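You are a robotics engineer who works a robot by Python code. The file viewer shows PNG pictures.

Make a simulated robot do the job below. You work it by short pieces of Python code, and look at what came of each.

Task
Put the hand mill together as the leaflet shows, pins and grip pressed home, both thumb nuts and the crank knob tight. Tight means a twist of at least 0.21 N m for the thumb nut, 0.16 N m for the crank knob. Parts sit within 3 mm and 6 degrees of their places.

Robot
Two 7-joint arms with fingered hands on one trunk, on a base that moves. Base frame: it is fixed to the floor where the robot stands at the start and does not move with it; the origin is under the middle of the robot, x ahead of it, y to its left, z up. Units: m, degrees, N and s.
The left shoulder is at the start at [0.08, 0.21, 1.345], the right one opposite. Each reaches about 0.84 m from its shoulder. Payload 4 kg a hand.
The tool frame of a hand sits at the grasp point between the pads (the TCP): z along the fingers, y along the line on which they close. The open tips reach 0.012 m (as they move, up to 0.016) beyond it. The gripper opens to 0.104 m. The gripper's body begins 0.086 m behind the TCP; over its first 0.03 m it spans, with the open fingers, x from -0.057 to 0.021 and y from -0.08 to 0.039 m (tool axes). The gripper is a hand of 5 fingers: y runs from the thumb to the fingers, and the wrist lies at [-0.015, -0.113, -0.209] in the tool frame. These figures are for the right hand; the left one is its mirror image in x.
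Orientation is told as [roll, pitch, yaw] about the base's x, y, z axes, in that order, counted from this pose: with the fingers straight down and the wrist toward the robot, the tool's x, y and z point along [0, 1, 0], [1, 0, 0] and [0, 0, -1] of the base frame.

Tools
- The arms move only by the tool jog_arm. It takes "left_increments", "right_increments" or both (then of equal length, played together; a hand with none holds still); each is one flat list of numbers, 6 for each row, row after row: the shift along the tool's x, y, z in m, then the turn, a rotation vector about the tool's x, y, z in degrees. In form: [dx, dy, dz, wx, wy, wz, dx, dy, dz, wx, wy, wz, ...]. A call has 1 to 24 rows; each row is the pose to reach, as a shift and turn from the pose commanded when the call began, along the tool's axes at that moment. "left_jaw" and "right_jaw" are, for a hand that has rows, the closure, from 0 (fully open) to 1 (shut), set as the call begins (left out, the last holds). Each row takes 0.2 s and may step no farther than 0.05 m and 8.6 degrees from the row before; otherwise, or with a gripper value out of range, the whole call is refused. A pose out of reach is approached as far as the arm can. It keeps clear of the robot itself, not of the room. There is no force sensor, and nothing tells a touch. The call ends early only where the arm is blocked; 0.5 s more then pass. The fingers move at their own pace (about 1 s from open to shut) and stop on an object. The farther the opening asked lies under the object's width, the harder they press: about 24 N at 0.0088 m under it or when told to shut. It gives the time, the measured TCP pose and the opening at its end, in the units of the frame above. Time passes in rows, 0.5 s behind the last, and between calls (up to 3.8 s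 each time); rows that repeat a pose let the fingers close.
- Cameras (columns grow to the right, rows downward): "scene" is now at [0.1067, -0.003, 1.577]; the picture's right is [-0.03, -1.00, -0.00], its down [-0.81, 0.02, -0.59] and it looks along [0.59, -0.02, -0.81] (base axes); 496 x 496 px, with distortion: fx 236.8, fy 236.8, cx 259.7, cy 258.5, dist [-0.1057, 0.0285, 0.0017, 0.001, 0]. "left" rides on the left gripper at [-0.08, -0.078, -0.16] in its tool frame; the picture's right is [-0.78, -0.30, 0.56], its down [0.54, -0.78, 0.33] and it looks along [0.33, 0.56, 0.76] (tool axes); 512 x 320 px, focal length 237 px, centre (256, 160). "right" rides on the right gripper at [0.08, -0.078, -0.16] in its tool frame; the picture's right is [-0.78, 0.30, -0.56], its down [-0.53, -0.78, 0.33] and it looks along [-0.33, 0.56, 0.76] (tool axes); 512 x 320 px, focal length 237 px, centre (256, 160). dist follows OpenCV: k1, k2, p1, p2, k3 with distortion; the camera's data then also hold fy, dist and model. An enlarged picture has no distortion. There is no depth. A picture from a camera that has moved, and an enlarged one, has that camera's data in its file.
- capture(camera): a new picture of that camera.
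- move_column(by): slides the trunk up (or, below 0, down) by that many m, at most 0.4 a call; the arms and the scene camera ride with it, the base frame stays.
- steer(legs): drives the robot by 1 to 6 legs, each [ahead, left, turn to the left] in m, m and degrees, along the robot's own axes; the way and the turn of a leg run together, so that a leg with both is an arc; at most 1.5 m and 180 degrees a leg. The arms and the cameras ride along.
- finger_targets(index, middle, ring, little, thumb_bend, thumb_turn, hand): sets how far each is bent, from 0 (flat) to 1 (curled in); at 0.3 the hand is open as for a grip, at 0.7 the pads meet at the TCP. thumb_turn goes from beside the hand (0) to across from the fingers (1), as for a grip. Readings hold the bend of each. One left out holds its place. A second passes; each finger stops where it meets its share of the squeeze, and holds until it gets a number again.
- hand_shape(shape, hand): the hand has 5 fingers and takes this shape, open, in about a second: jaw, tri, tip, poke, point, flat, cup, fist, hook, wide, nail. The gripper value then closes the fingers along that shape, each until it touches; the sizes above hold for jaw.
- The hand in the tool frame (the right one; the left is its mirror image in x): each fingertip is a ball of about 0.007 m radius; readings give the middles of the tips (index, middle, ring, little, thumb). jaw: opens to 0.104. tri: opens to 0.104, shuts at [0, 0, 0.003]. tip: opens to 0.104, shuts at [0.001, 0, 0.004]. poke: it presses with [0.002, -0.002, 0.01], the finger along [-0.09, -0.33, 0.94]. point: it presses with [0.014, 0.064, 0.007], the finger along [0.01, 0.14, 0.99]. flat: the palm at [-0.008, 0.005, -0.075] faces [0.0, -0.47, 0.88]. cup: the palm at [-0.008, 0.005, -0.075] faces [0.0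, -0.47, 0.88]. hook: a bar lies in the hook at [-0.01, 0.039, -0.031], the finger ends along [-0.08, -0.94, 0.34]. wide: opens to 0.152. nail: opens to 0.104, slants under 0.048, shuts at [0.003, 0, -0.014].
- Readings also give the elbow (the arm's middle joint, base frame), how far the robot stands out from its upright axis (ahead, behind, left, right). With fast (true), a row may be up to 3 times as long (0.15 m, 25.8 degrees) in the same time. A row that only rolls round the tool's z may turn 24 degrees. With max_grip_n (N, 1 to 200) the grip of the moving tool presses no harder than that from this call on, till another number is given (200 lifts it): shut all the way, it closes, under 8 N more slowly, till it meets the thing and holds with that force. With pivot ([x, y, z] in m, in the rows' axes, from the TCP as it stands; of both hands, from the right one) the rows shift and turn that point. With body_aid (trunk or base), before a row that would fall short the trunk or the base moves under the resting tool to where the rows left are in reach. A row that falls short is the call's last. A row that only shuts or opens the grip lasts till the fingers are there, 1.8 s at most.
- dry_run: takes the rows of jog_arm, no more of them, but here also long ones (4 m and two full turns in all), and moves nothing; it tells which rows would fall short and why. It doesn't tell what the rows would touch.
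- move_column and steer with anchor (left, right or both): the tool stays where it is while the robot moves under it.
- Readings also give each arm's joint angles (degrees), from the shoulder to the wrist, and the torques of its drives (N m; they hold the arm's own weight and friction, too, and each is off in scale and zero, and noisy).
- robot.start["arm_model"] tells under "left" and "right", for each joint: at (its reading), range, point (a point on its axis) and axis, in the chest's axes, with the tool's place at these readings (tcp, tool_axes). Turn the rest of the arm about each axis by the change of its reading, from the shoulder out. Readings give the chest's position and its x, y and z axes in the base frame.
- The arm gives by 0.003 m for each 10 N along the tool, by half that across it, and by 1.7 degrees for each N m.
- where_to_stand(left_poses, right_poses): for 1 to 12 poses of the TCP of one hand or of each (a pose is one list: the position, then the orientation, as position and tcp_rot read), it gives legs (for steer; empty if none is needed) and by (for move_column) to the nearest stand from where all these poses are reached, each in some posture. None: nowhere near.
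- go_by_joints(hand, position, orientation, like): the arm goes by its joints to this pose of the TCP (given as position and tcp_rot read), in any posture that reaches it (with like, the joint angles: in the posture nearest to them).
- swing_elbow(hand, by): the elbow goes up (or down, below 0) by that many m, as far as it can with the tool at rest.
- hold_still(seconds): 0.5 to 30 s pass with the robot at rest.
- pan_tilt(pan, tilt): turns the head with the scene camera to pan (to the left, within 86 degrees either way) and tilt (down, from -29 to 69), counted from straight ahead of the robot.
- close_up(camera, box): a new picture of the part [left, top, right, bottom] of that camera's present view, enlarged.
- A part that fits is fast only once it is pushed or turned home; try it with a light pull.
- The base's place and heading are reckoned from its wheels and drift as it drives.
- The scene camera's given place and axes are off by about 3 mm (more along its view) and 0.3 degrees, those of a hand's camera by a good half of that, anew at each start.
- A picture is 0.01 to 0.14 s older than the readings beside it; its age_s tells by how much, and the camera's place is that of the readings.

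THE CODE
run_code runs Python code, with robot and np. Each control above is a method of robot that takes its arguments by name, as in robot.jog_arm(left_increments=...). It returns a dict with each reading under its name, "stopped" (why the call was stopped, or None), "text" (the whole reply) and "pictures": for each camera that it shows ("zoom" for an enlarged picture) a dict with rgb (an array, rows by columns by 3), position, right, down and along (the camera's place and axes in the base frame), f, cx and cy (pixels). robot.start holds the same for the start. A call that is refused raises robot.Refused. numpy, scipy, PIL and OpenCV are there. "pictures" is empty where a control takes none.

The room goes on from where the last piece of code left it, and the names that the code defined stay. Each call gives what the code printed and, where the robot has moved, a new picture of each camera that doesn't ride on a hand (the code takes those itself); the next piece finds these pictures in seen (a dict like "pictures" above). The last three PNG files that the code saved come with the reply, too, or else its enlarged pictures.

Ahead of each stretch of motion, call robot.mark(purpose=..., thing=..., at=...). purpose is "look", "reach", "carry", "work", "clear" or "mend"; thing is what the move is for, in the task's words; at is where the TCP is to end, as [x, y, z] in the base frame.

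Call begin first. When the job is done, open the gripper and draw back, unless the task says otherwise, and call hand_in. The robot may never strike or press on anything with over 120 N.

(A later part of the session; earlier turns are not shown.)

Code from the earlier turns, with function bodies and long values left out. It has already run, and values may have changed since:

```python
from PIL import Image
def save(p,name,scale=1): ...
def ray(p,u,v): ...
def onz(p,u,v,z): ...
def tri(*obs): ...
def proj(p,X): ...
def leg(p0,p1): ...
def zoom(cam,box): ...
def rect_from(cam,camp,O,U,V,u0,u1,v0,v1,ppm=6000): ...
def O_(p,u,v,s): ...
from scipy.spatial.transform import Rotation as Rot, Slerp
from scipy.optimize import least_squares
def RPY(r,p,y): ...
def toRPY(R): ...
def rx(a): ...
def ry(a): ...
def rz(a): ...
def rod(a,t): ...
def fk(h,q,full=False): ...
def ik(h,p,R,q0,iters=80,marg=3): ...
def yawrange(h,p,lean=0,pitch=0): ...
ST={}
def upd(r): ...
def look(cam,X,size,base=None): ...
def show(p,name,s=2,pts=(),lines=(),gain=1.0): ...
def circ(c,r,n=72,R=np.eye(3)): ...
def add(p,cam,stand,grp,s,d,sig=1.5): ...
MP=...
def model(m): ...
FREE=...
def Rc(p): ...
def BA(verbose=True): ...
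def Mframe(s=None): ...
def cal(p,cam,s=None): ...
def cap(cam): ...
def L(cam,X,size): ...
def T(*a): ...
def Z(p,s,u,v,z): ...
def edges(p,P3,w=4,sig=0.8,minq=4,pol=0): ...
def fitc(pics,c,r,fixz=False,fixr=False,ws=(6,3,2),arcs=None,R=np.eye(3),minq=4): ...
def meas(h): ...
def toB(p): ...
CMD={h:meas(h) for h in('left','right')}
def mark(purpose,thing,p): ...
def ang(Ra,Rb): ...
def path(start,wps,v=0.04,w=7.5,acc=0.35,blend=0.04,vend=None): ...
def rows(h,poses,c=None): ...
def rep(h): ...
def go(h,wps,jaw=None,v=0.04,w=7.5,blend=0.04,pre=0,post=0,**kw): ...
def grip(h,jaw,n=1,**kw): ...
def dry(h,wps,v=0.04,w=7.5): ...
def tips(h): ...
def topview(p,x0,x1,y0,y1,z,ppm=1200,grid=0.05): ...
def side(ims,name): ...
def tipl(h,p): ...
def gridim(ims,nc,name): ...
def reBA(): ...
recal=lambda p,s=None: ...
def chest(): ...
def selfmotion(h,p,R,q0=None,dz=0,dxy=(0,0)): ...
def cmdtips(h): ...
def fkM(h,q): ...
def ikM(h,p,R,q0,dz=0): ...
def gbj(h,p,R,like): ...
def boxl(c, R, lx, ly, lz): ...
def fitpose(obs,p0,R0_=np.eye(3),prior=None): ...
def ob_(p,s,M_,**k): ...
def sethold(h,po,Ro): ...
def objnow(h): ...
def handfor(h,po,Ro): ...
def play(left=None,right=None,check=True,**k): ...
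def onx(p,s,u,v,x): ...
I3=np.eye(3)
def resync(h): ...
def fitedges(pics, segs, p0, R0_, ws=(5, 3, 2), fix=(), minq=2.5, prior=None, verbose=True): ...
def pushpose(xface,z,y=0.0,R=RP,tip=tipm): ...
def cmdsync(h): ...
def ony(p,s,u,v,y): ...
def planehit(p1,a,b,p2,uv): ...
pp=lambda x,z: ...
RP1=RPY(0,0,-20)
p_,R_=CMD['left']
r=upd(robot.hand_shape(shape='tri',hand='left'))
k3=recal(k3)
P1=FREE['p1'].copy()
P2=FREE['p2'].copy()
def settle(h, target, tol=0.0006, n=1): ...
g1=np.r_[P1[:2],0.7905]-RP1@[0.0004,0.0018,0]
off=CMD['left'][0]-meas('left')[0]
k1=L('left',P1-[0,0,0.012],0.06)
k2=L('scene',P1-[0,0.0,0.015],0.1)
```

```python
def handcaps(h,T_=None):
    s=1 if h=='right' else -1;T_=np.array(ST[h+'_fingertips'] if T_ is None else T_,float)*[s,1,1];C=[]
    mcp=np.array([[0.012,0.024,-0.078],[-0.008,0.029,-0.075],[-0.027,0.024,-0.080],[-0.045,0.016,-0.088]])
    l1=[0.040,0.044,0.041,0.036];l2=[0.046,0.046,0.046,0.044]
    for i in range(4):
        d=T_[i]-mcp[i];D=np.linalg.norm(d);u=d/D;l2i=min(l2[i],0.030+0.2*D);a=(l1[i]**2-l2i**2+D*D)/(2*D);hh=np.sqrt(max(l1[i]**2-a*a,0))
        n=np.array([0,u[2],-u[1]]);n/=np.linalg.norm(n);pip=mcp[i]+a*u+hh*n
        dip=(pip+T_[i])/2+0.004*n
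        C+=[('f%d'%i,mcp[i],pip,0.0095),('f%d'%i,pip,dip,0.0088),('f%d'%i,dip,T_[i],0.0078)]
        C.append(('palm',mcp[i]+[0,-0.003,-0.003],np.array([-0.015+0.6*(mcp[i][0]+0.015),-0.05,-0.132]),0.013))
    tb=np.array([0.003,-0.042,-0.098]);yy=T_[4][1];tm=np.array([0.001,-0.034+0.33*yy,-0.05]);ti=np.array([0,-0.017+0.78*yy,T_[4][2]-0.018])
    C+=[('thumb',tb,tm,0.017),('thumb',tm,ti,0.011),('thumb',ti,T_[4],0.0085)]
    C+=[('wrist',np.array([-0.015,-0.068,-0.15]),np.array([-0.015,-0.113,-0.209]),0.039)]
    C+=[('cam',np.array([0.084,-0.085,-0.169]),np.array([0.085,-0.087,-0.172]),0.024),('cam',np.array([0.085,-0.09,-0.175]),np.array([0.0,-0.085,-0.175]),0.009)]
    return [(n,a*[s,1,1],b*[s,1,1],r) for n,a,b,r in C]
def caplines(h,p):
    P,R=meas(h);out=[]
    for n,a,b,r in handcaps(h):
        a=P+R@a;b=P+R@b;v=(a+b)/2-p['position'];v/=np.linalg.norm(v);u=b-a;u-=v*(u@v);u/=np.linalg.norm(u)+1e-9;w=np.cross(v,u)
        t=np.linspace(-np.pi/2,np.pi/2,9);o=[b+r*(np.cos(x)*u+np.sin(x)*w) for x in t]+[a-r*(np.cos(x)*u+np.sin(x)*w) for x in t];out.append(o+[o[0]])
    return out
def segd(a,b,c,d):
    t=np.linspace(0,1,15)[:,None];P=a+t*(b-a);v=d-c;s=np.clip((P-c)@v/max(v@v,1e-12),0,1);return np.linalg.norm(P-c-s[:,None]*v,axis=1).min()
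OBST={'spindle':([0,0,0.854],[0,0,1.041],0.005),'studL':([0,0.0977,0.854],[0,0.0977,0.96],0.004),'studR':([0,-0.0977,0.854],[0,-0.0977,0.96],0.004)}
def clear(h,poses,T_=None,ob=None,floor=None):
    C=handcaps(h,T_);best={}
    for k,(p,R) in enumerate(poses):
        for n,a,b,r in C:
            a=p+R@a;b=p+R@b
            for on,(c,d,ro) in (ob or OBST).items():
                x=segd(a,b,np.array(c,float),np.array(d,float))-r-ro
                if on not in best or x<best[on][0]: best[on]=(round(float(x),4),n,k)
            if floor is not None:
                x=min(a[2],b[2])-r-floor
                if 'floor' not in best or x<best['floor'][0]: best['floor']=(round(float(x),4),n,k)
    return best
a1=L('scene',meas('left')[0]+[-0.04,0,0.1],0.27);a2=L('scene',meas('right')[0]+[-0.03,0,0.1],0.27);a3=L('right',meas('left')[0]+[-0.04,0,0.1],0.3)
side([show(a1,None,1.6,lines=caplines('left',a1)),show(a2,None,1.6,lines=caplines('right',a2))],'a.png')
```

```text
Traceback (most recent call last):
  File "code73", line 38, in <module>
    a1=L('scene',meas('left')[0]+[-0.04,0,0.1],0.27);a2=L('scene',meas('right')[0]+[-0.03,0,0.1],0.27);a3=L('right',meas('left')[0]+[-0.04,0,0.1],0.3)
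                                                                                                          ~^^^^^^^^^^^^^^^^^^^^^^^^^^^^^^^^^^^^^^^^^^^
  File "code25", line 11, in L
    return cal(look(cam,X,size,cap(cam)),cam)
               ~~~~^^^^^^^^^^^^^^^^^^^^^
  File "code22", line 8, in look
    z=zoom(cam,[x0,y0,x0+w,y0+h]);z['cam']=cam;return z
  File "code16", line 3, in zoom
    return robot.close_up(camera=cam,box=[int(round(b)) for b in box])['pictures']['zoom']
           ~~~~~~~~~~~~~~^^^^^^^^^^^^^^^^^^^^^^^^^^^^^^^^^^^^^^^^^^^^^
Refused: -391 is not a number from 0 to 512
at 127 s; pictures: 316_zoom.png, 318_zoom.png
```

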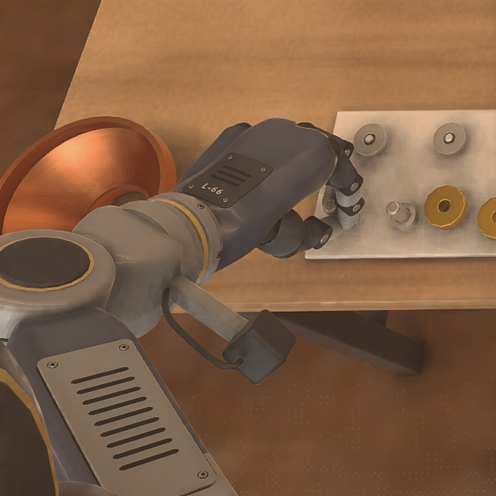

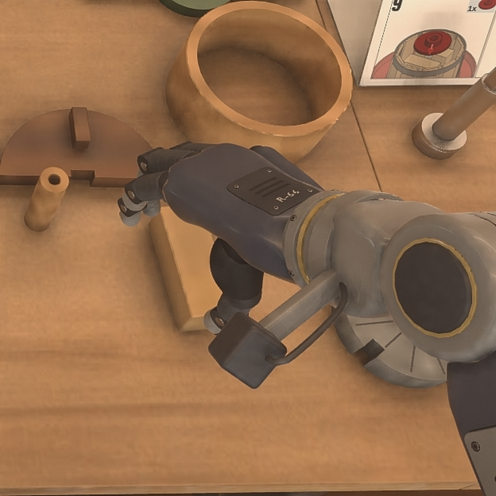

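```python
side([show(a1,None,1.6,lines=caplines('left',a1)),show(a2,None,1.6,lines=caplines('right',a2))],'a.png')
RF=RPY(0,0,-75);HF=np.array([MP['hx'],0,MP['zt']])
p_,R_=CMD['left']
wp=[(p_+[0,0,0.03],R_),([-0.19,0.30,0.92],RPY(0,0,-28)),([-0.03,0.20,1.01],RPY(0,0,-55)),([0.052,0.08,1.01],RF),([0.049,0.004,0.975],RF),([0.049,0.004,0.887],RF)]
print(clear('left',path(CMD['left'],wp)));dry('left',wp)
```

```text
{'spindle': (0.0225, 'palm', 19), 'studL': (0.0422, 'f0', 12), 'studR': (0.0726, 'palm', 19)}
20 rows: every row is in reach
left fingertips at the last pose, as now bent (base frame): [[0.646, -0.2, 0.883], [0.626, -0.198, 0.882], [0.615, -0.218, 0.946], [0.605, -0.222, 0.952], [0.641, -0.21, 0.884]]
at 127 s; pictures: scene, a.png
```

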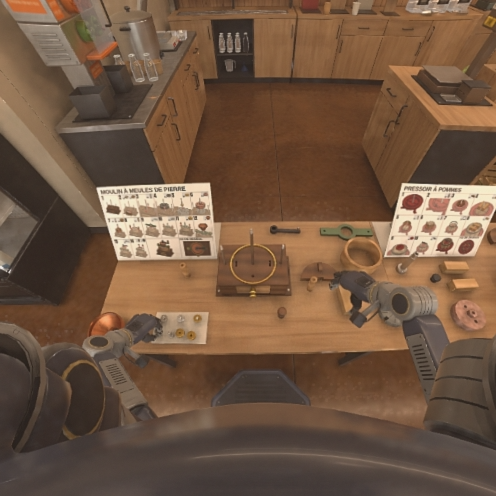

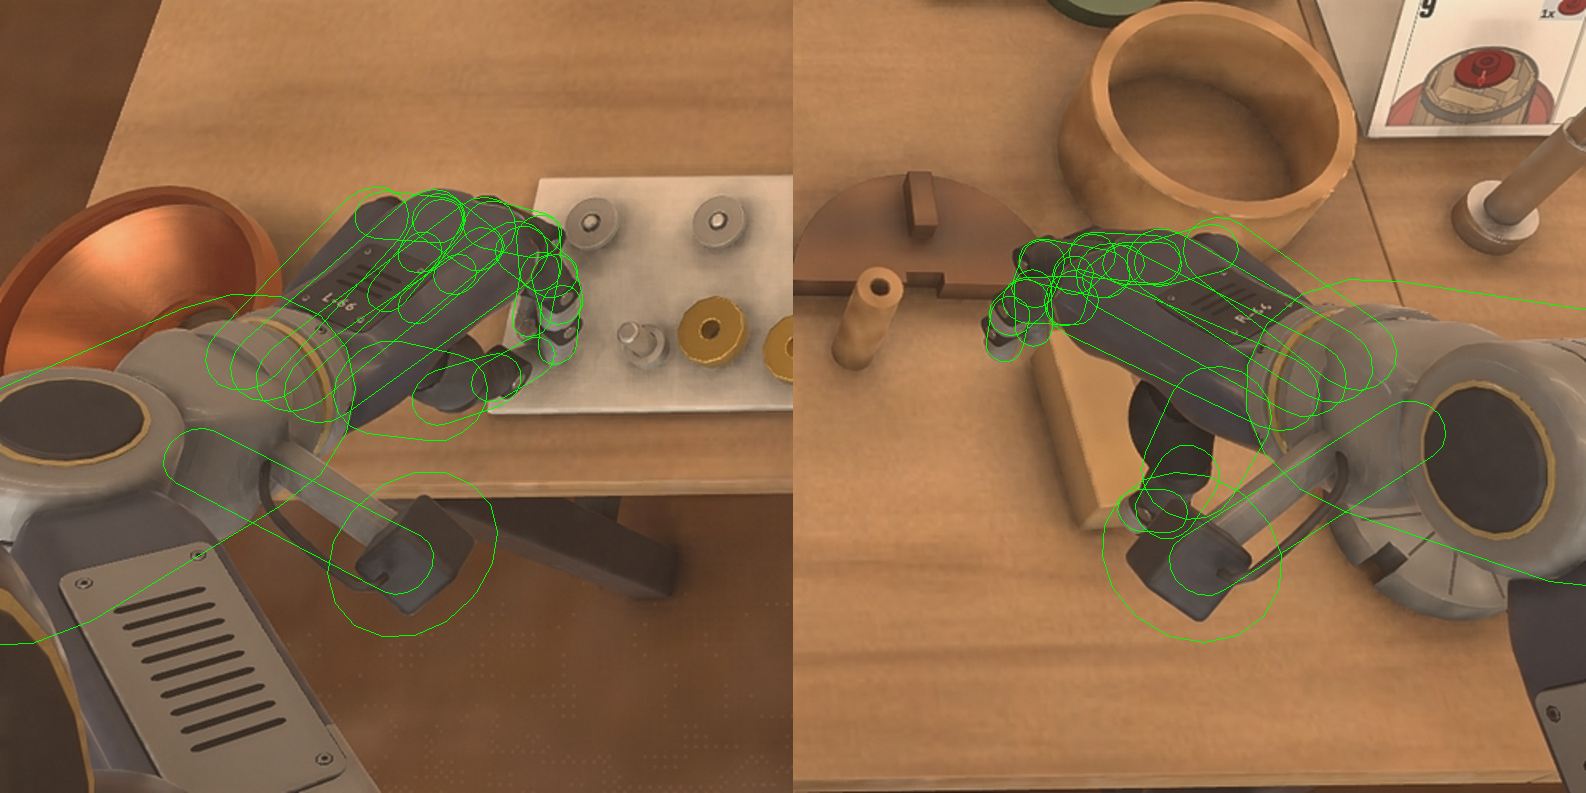

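```python
mark('carry','first pin',[0.049,0,0.875])
ps=path(CMD['left'],[wp[0]],v=0.012);ps+=path(ps[-1],wp[1:])
play(left=ps+[ps[-1]])
print(ST['left_fingertips'],ST['left_joint angles'])
p_,R_=meas('left');pt=p_+R_@[0.0006,0.0039,-0.006];pb=pt-[0,0,0.032];print(pt,pb)
k1=L('left',pt-[0,0,0.015],0.05);k2=L('right',pt-[0,0,0.02],0.05);k3=L('scene',pt-[0,0,0.02],0.05)
ln=[circ(pt,0.00475),circ(pb,0.00475),circ(HF,0.005)]
show(k1,'a.png',2,lines=ln);show(k2,'b.png',2.5,lines=ln[2:],pts=[pb]);show(k3.copy(),None,1).crop((150,150,350,350)).resize((800,800),Image.BICUBIC).save('c.png')
```

```text
L [0.048  0.0021 0.8838] [  0.    0.  -75.2] err mm [-1.  -1.9 -3.2] deg [ 0.   0.  -0.2] w 0.0001 elb [-0.27  0.15  1.1 ]
[[-0.0085, 0.0003, 0.0027], [0.0089, 0.0077, 0.0039], [0.0247, -0.0036, -0.0648], [0.0374, -0.0056, -0.0703], [-0.0001, -0.0071, 0.0022]] [-12.0, 40.0, 9.5, 45.4, 29.8, -73.5, -76.1]
[ 0.0495 -0.0015  0.8898] [ 0.0495 -0.0015  0.8578]
at 133 s; pictures: scene, a.png, b.png, c.png
```

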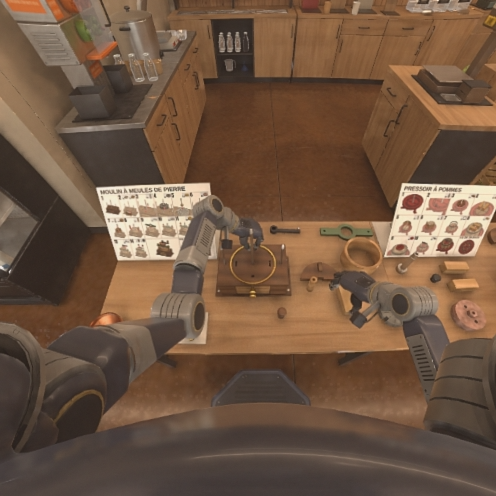

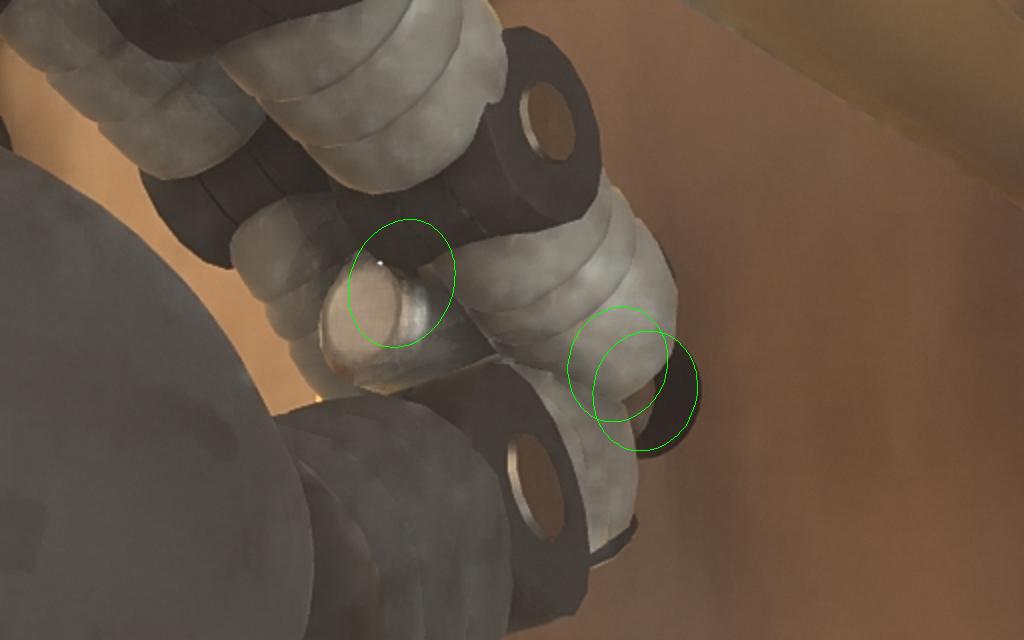

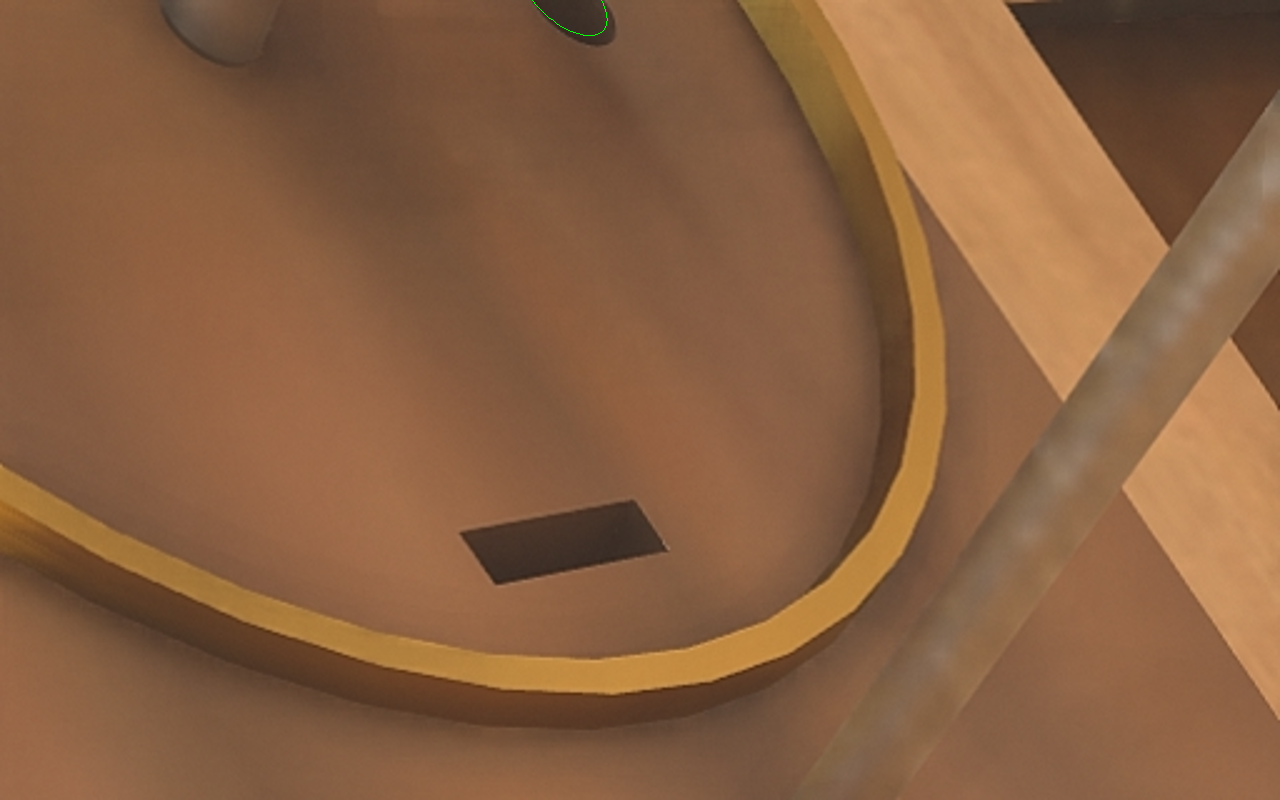

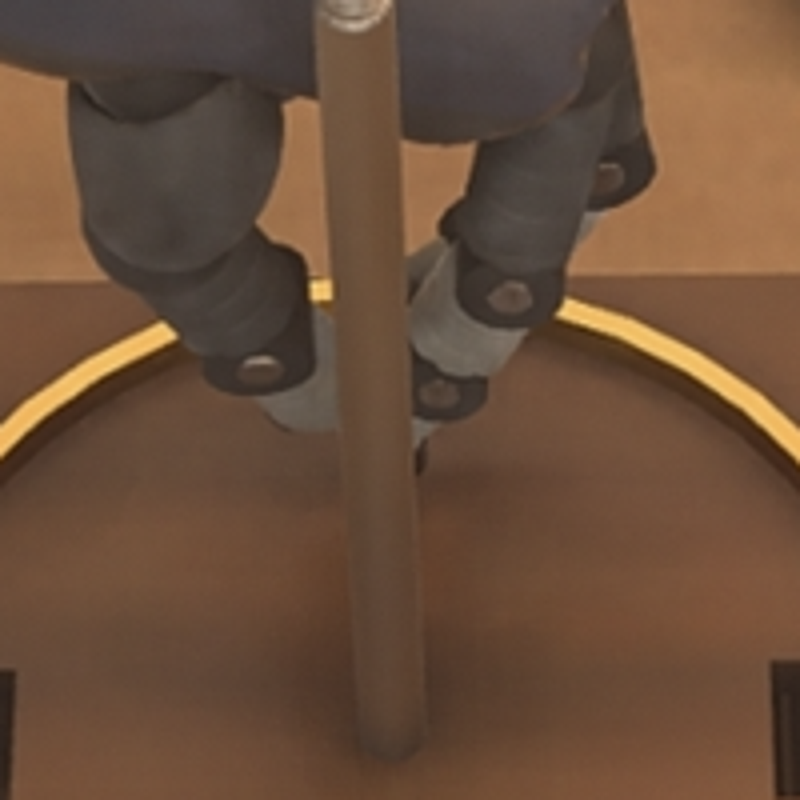

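```python
selfmotion('right',[-0.08,-0.26,0.91],RPY(0,0,60))
dry('right',[([-0.08,-0.26,0.91],RPY(0,0,60))])
dry('right',[([-0.02,-0.25,0.90],RPY(0,0,75))])
```

```text
[-107.  -57.   76.   85.   88.  -50.  -55.] [-0.39 -0.48  1.19]
[-106.  -54.   78.   85.   85.  -53.  -55.] [-0.4  -0.47  1.17]
[-106.  -51.   81.   85.   82.  -55.  -56.] [-0.41 -0.46  1.16]
[-105.  -48.   84.   85.   79.  -58.  -56.] [-0.41 -0.45  1.15]
[-105.  -45.   87.   85.   76.  -61.  -57.] [-0.41 -0.44  1.13]
[-105.  -42.   91.   85.   73.  -64.  -58.] [-0.42 -0.43  1.12]
[-105.  -39.   94.   85.   70.  -67.  -59.] [-0.42 -0.42  1.11]
[-106.  -34.  101.   85.   65.  -72.  -61.] [-0.42 -0.39  1.09]
[-107.  -31.  104.   85.   63.  -74.  -62.] [-0.42 -0.38  1.09]
8 rows: every row is in reach
right fingertips at the last pose, as now bent (base frame): [[0.75, 0.019, 0.906], [0.735, 0.028, 0.906], [0.721, 0.035, 0.91], [0.708, 0.043, 0.923], [0.789, 0.099, 0.907]]
10 rows: every row is in reach
right fingertips at the last pose, as now bent (base frame): [[0.701, 0.006, 0.896], [0.685, 0.011, 0.896], [0.669, 0.014, 0.9], [0.654, 0.018, 0.913], [0.718, 0.093, 0.897]]
at 133 s; pictures: scene
```

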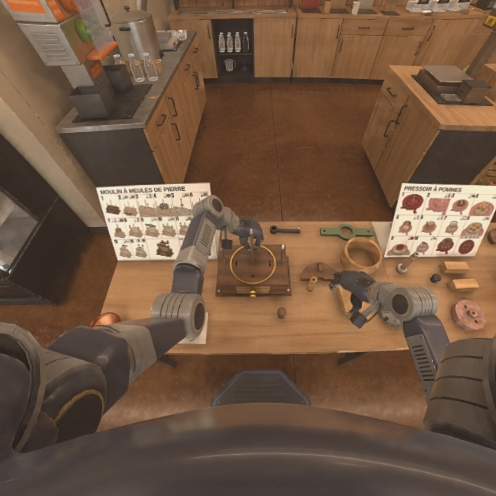

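```python
mark('look','first pin over its hole',[-0.02,-0.25,0.90])
try: go('right',[([-0.02,-0.25,0.90],RPY(0,0,75))])
except RuntimeError as e: print(e)
print(ST['right_joint angles'])
p_,R_=meas('left');pt=p_+R_@[0.0006,0.0039,-0.006];pb=pt-[0,0,0.032];print(pt,pb)
k1=L('left',pt-[0,0,0.015],0.05);k2=L('right',pt-[0,0,0.02],0.05)
show(k2,'b.png',2.5,lines=[circ(HF,0.005)],pts=[pb])
```

```text
R [-0.021  -0.2513  0.9003] [ 0.2  0.1 75. ] err mm [-1.  -1.3  0.3] deg [-0.   0.2  0. ] w 0.0742 elb [-0.32 -0.27  1.08]
[16.8, 29.5, 1.0, 63.7, 36.6, -94.6, -90.9]
[ 0.0496 -0.0013  0.89  ] [ 0.0496 -0.0013  0.858 ]
at 137 s; pictures: scene, b.png
```

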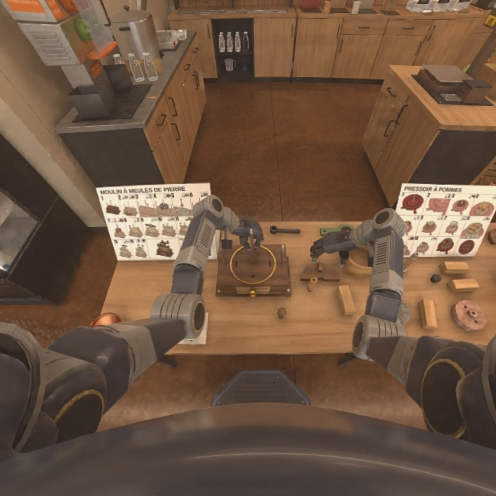

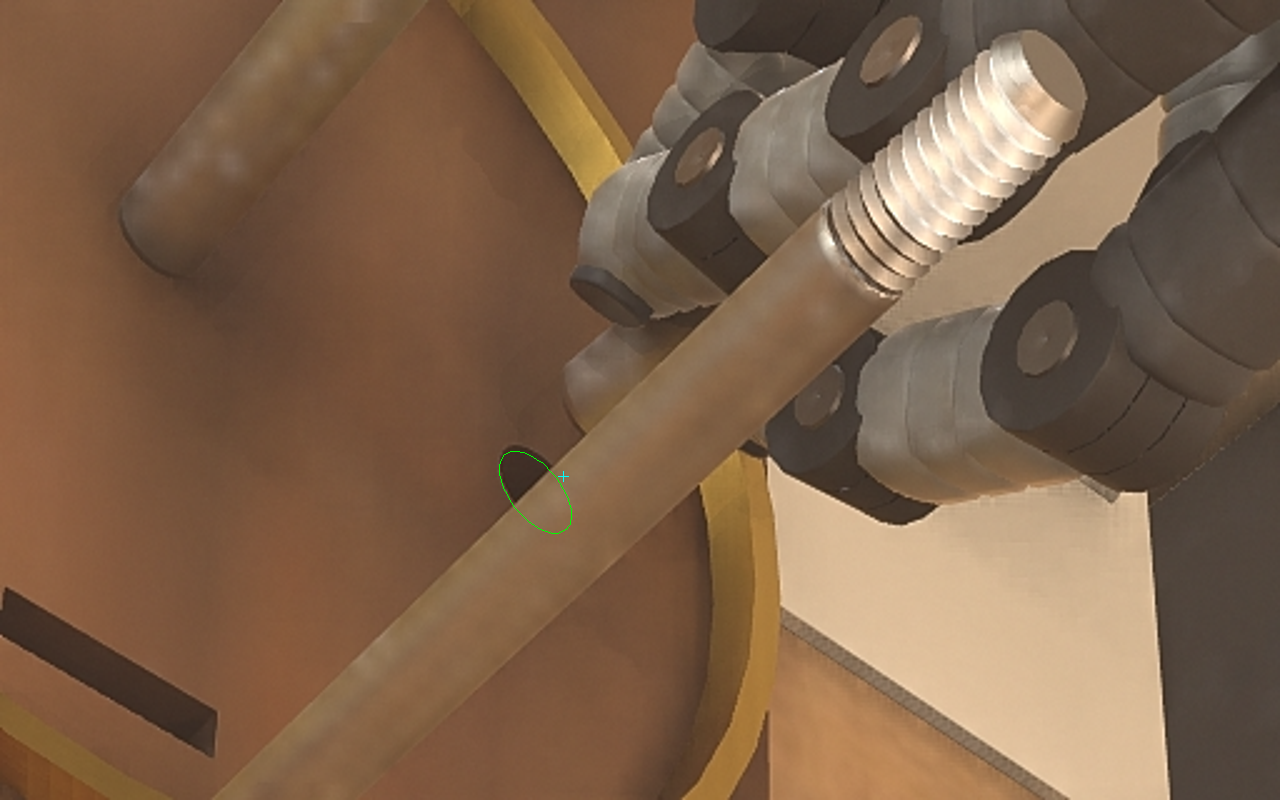

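```python
k2a=k2
mark('look','first pin over its hole',[0.04,-0.25,0.89])
go('right',[([0.04,-0.25,0.89],RPY(0,0,85))])
k1=L('left',pt-[0,0,0.015],0.05);k2=L('right',pt-[0,0,0.02],0.05)
show(k2,'b.png',2.5,lines=[circ(HF,0.005)],pts=[pb]);show(k1,'a.png',2)
```

```text
R [ 0.0399 -0.2515  0.8893] [ 0.3 -0.2 85.1] err mm [-0.1 -1.5 -0.7] deg [0.2 0.3 0.1] w 0.0742 elb [-0.25 -0.29  1.13]
at 139 s; pictures: scene, b.png, a.png
```

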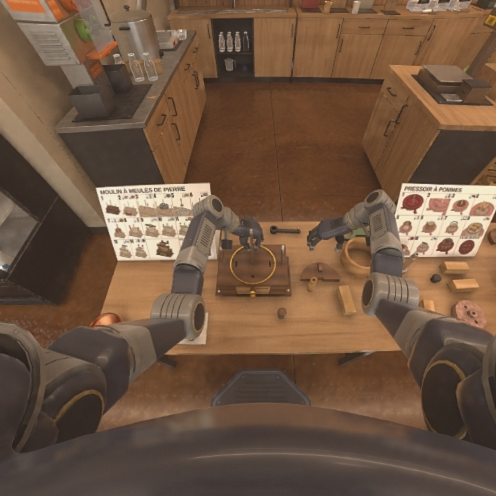

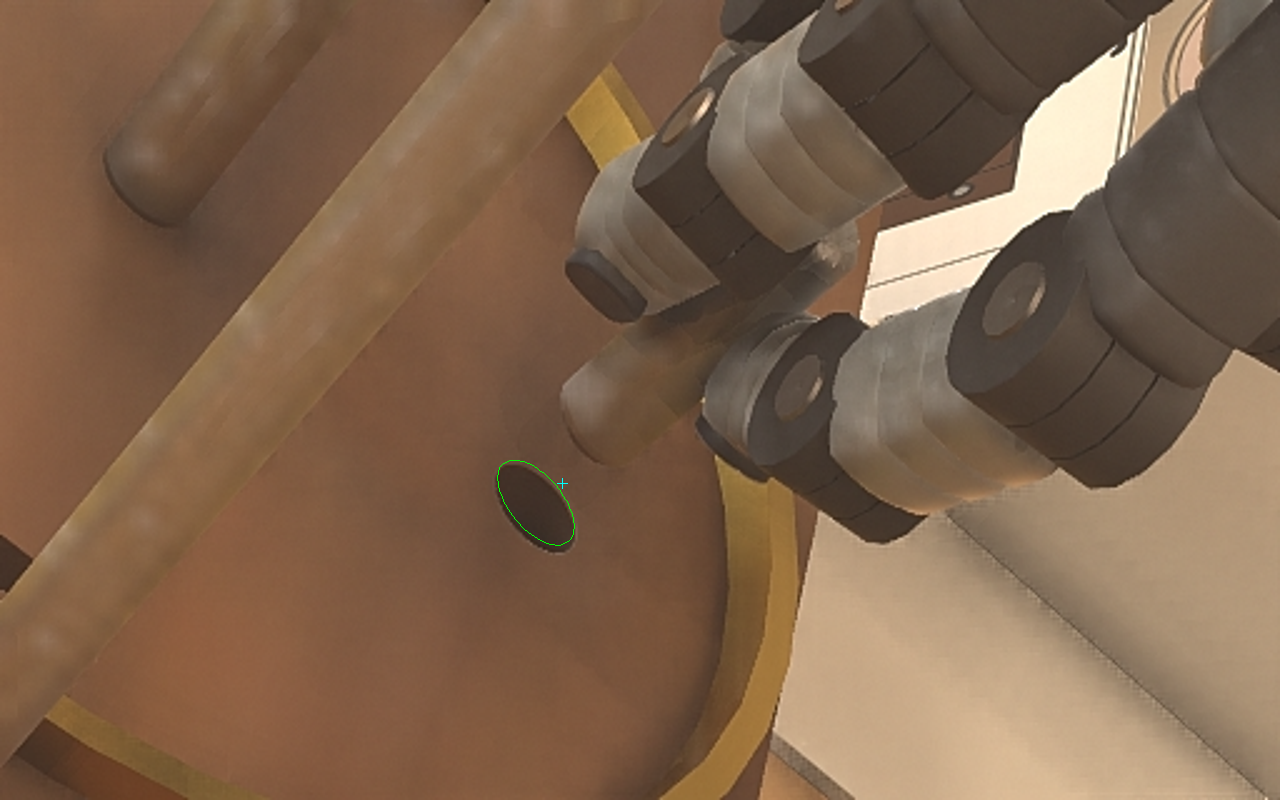

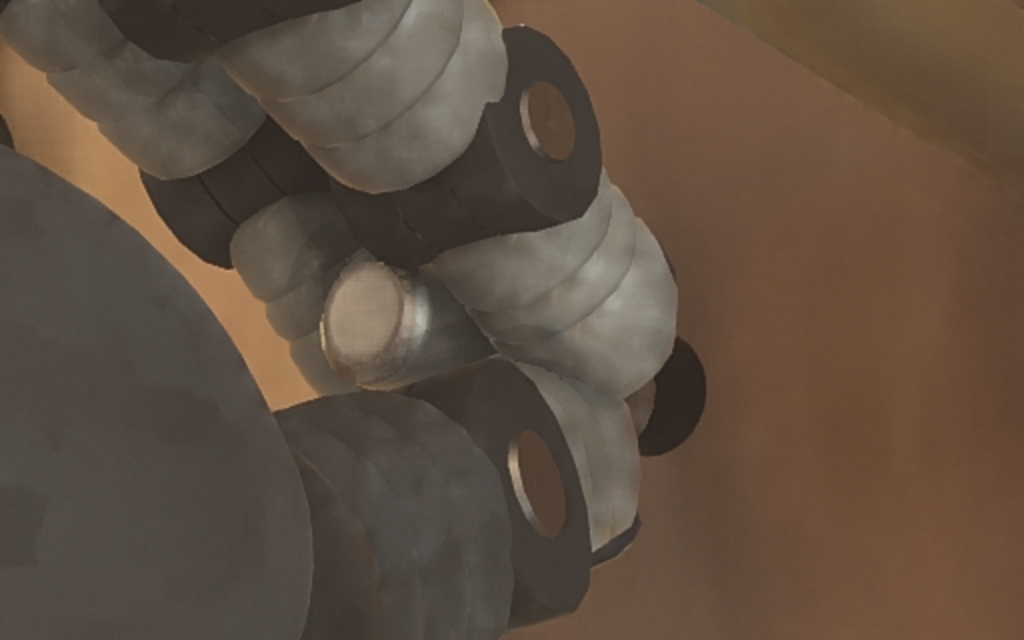

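```python
def anchor(p,c,r,arcs=None,ws=(5,3,2)):
    x,e,n=fitc([p],c,r,fixz=True,fixr=True,arcs=[arcs],ws=ws);d=x[:3]-np.array(c);q=dict(p);q['position']=p['position']-d
    print('anchor shift mm',np.round(d*1000,2),e,n);return q
def anchor_pt(p,s,X,uv):
    o,d=ray(p,(uv[0]+.5)/s-.5,(uv[1]+.5)/s-.5);v=np.array(X)-o;e=v-d*(v@d);q=dict(p);q['position']=p['position']+e;print('anchor shift mm',np.round(e*1000,2));return q
def anchor_pts(p,s,c,r,uvs):
    P=np.array([Z(p,s,u,v,c[2])[:2] for u,v in uvs]);x=least_squares(lambda x:(np.linalg.norm(P-x,axis=1)-r)*1000,np.array(c[:2])).x
    d=np.r_[x-c[:2],0];q=dict(p);q['position']=p['position']-d;print('anchor shift mm',np.round(d*1000,2));return q
def rr_(p,s,uv): return ray(p,(uv[0]+.5)/s-.5,(uv[1]+.5)/s-.5)
def fitcyl(b0,L0,r,sil=(),bot=(),top=(),rb=None,Lsig=0.0005,tsig=15):
    def ax(x): a=np.array([x[3],x[4],1]);return a/np.linalg.norm(a)
    def f(x):
        a=ax(x);b=x[:3];o_=[]
        for p,s,uvs in sil:
            for uv in uvs:
                o,d=rr_(p,s,uv);n=np.cross(a,d);n/=np.linalg.norm(n);o_.append(abs((o-b)@n)-r)
        for p,s,uvs in bot:
            for uv in uvs:
                o,d=rr_(p,s,uv);X=o+d*((b-o)@a)/(d@a);o_.append((np.linalg.norm(X-b)-(rb or r))*max(abs(d@a),0.6))
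        for p,s,uv in top:
            o,d=rr_(p,s,uv);v=b+a*x[5]-o;o_+=list(v-d*(v@d))
        return np.r_[np.array(o_)/0.00015,(x[5]-L0)/Lsig,x[3:5]/np.radians(tsig)]
    s=least_squares(f,np.r_[b0,0,0,L0],x_scale=[1e-3]*3+[.03,.03,1e-3],loss='soft_l1');x=s.x
    sd=np.sqrt(np.diag(np.linalg.inv(s.jac.T@s.jac)))
    print('foot',x[:3],'lean x,y deg',np.round(np.degrees(x[3:5]),1),'L',round(x[5],4),'sd',np.round(sd[:3]*1000,2),np.round(np.degrees(sd[3:5]),1),'res',np.round(s.fun,1))
    a=ax(x);v=np.cross([0,0,1],a);return x[:3],Rot.from_rotvec(v/max(np.linalg.norm(v),1e-9)*np.arcsin(np.linalg.norm(v))).as_matrix()
print(fitc([k2],HF,0.0053,fixz=True))
A2=anchor(k2,HF,0.0053);A2a=anchor_pts(k2a,2.5,HF,0.0053,[(500,465),(515,445),(545,462),(508,495)]);A1=anchor_pts(k1,2,HF,0.0053,[(680,339),(706,390),(690,437),(650,456)])
po,Ro=fitcyl([0.047,0,0.866],0.031,0.005,sil=[(A2,2.5,[(568,381),(615,340),(630,456),(690,411)]),(A2a,2.5,[(574,356),(610,326)]),(A1,2,[(400,387),(490,357)])],
  bot=[(A2,2.5,[(561,405),(568,430),(588,454)]),(A2a,2.5,[(563,388),(570,412)]),(A1,2,[(655,392),(650,420)])],top=[(A1,2,(364,315))],rb=0.004,Lsig=0.002)
def cyl(po,Ro,r,L_): return [circ(po,r,36,Ro),circ(po+Ro@[0,0,L_],r,36,Ro)]
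side([show(A2,None,1.7,lines=cyl(po,Ro,0.005,0.031)),show(A1,None,1.7,lines=cyl(po,Ro,0.005,0.031))],'a.png')
```

```text
(array([ 0.0494, -0.0009,  0.8538,  0.0052]), 0.01, 121)
anchor shift mm [ 0.02 -0.9   0.  ] 0.5 121
anchor shift mm [0.21 0.42 0.  ]
anchor shift mm [-0.09  0.51  0.  ]
foot [0.0488 0.004  0.8623] lean x,y deg [ 4.5 -5.8] L 0.0311 sd [0.51 0.97 0.5 ] [1.9 1.6] res [ -2.5  -1.8  -1.8  -0.2   0.3   1.5  -8.  -27.7   1.    0.9   0.3  -1.1
  -2.7   3.5  -0.8  -0.2  -0.2  -0.    0.    0.3  -0.4]
at 139 s; pictures: a.png
```

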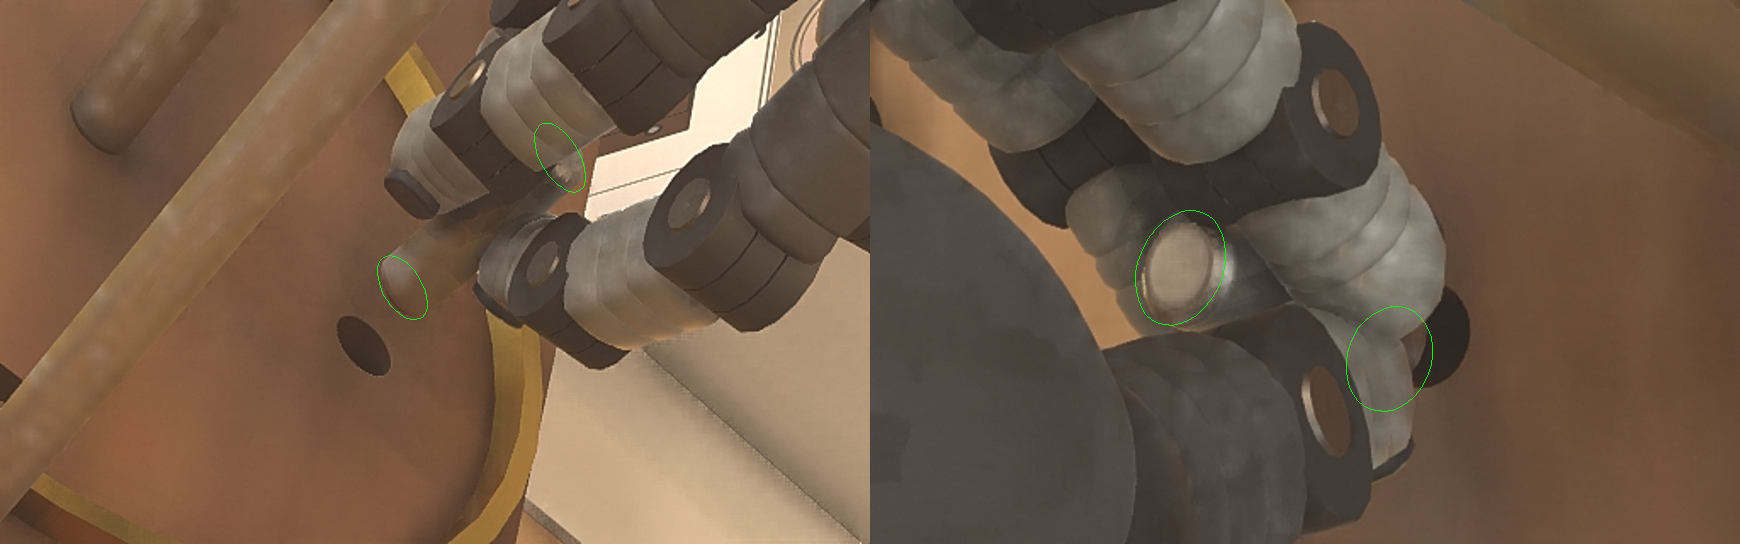

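```python
def fitcyl(b0,L0,r,sil=(),bot=(),top=(),toprim=(),rb=None,rt=None,Lsig=0.0005,tsig=15,zb=None):
    def ax(x): a=np.array([x[3],x[4],1]);return a/np.linalg.norm(a)
    def f(x):
        a=ax(x);b=x[:3];o_=[]
        for p,s,uvs in sil:
            for uv in uvs:
                o,d=rr_(p,s,uv);n=np.cross(a,d);n/=np.linalg.norm(n);o_.append(abs((o-b)@n)-r)
        for lst,c,rad in((bot,b,rb or r),(toprim,b+a*x[5],rt or rb or r)):
          for p,s,uvs in lst:
            for uv in uvs:
                o,d=rr_(p,s,uv);X=o+d*((c-o)@a)/(d@a);o_.append((np.linalg.norm(X-c)-rad)*max(abs(d@a),0.6))
        for p,s,uv in top:
            o,d=rr_(p,s,uv);v=b+a*x[5]-o;o_+=list(v-d*(v@d))
        return np.r_[np.array(o_)/0.00015,(x[5]-L0)/Lsig,x[3:5]/np.radians(tsig),[] if zb is None else [(x[2]-zb[0])/zb[1]]]
    s=least_squares(f,np.r_[b0,0,0,L0],x_scale=[1e-3]*3+[.03,.03,1e-3],loss='soft_l1');x=s.x
    sd=np.sqrt(np.diag(np.linalg.inv(s.jac.T@s.jac)))
    print('foot',x[:3],'lean x,y deg',np.round(np.degrees(x[3:5]),1),'L',round(x[5],4),'sd',np.round(sd[:3]*1000,2),np.round(np.degrees(sd[3:5]),1),'res',np.round(s.fun,1))
    a=ax(x);v=np.cross([0,0,1],a);return x[:3],Rot.from_rotvec(v/max(np.linalg.norm(v),1e-9)*np.arcsin(np.linalg.norm(v))).as_matrix()
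def crop(p,X,half,name=None,s=6,lines=(),gain=1.0):
    c=(proj(p,X)+0.5);im=show(p,None,s,lines=lines,gain=gain);x0,y0=int((c[0]-half)*s),int((c[1]-half)*s);print('crop origin',x0,y0,'scale',s)
    im=im.crop((x0,y0,x0+2*half*s,y0+2*half*s))
    if name: im.save(name)
    return im
side([crop(k2,[0.05,0.002,0.878],85,s=5,gain=1.3),crop(k1,[0.05,0.002,0.878],110,s=4,gain=1.3)],'a.png')
```

```text
crop origin 989 227 scale 5
crop origin 541 277 scale 4
at 139 s; pictures: a.png
```

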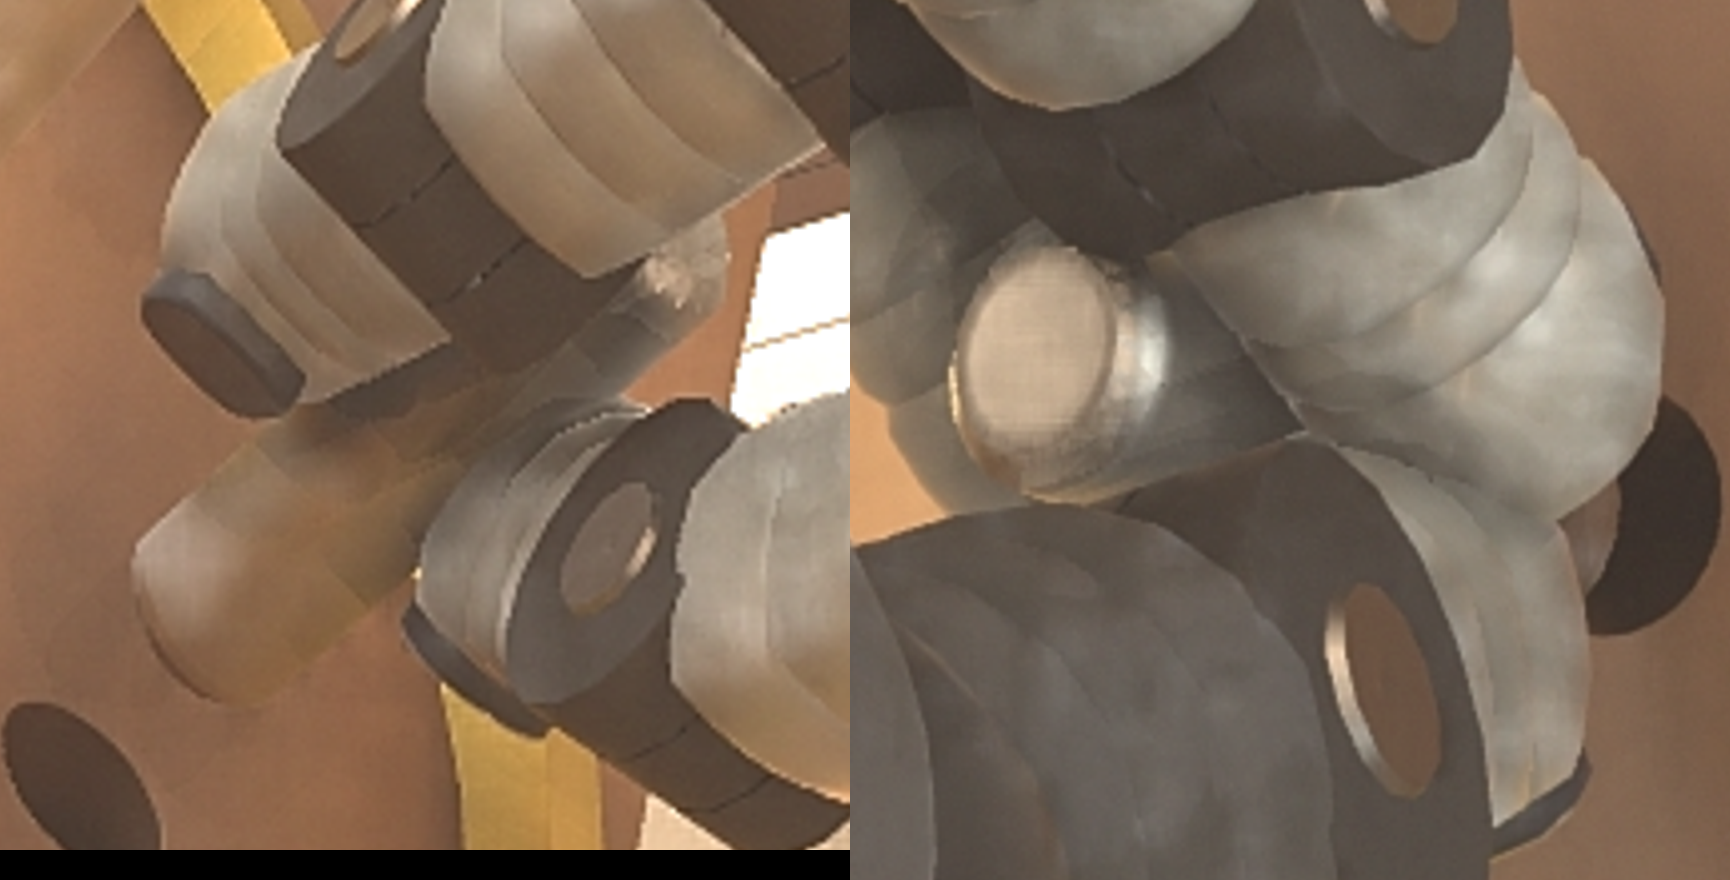

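```python
def sh(o,uvs): return [(u+o[0],v+o[1]) for u,v in uvs]
o2=(989,227);o1=(541-850,277)
po,Ro=fitcyl([0.047,0,0.866],0.031,0.00485,sil=[(A2,5,sh(o2,[(150,530),(255,435),(280,688),(400,578),(640,378),(700,328)])),(A2a,2.5,[(574,356),(610,326)]),(A1,4,sh(o1,[(1130,491)]))],
  bot=[(A2,5,sh(o2,[(133,580),(155,648),(205,696)])),(A2a,2.5,[(563,388),(570,412)]),(A1,4,sh(o1,[(1619,500),(1610,555),(1590,592)]))],top=[(A1,4,sh(o1,[(1037,342)])[0])],toprim=[(A2,5,sh(o2,[(722,222),(727,270)]))],rb=0.0041,rt=0.0036,Lsig=0.003)
side([show(A2,None,1.7,lines=cyl(po,Ro,0.0041,0.032)),show(A1,None,1.7,lines=cyl(po,Ro,0.0041,0.032))],'a.png')
```

```text
foot [0.0485 0.0027 0.8629] lean x,y deg [ 3.9 -3.5] L 0.0317 sd [0.16 0.25 0.14] [0.4 0.6] res [-0.8 -0.4  1.6 -0.4  0.3  0.5  2.7  2.9 -6.6  0.1  0.3  0.7 -1.1 -3.2
  1.8  0.4 -0.2  0.7  1.1  1.1 -0.9  1.1  0.2  0.3 -0.2]
at 139 s; pictures: a.png
```

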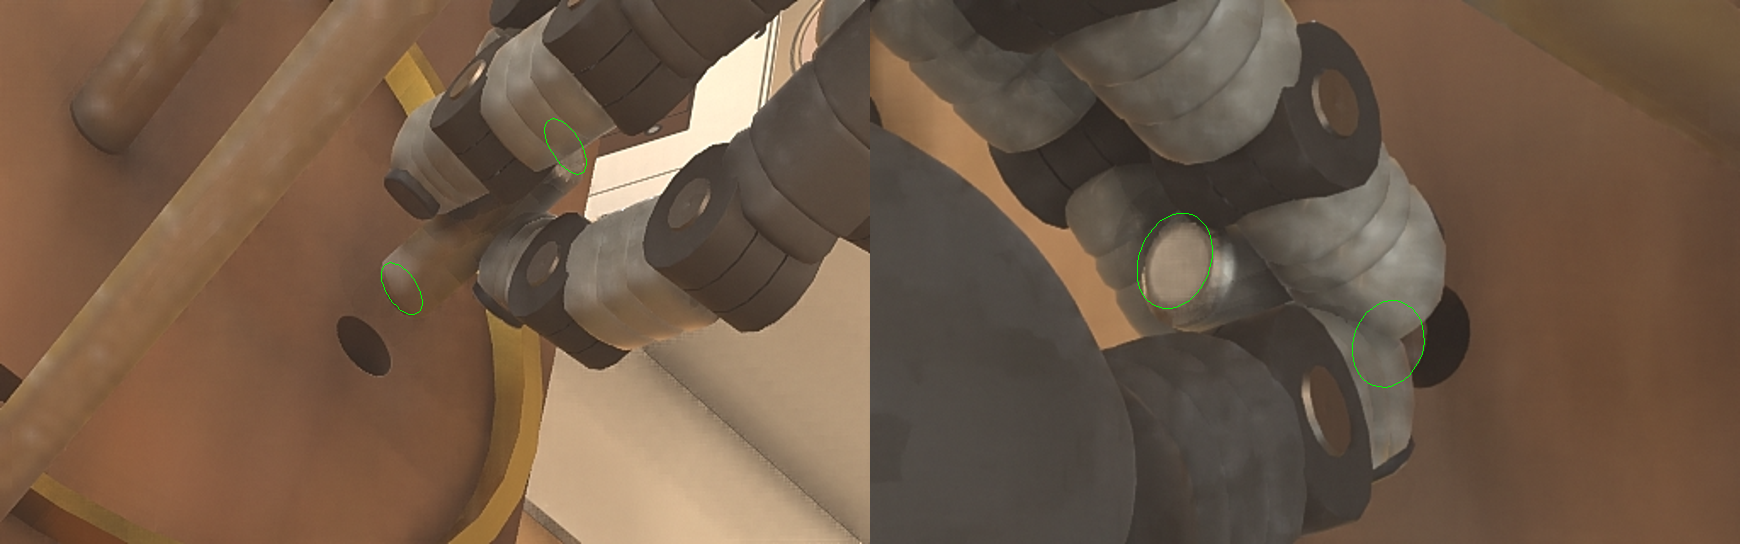

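```python
def xf(pose,po,Ro,po2,Ro2):
    D=Ro2@Ro.T;return (np.array(po2,float)+D@(pose[0]-po),D@pose[1])
rep('left');sethold('left',po,Ro)
w=xf(CMD['left'],po,Ro,HF+[0,0,0.0025],I3)
go('left',[w],v=0.004,w=2.5,post=2)
po,Ro=objnow('left');print(po-HF)
k1=L('left',HF+[0,0,0.018],0.045);k2=L('right',HF+[0,0,0.015],0.05)
side([crop(k2,HF+[0,0,0.015],85,s=5,gain=1.3,lines=[circ(po,0.0041,36,Ro)]),crop(k1,HF+[0,0,0.015],110,s=4,gain=1.3,lines=[circ(po,0.0041,36,Ro)])],'a.png')
```

```text
L [0.0483 0.0023 0.8839] [  0.    0.  -75.2] err mm [-0.7 -1.7 -3.1] deg [ 0.   0.  -0.2] w 0.0001 elb [-0.27  0.15  1.1 ]
L [0.0476 0.0036 0.8789] [  2.7  -4.4 -75.1] err mm [-0.8  0.8 -1.4] deg [-0.   0.2  0. ] w 0.0001 elb [-0.28  0.15  1.09]
[-0.0003  0.0027  0.0042]
crop origin 858 378 scale 5
crop origin 633 225 scale 4
at 140 s; pictures: scene, a.png
```

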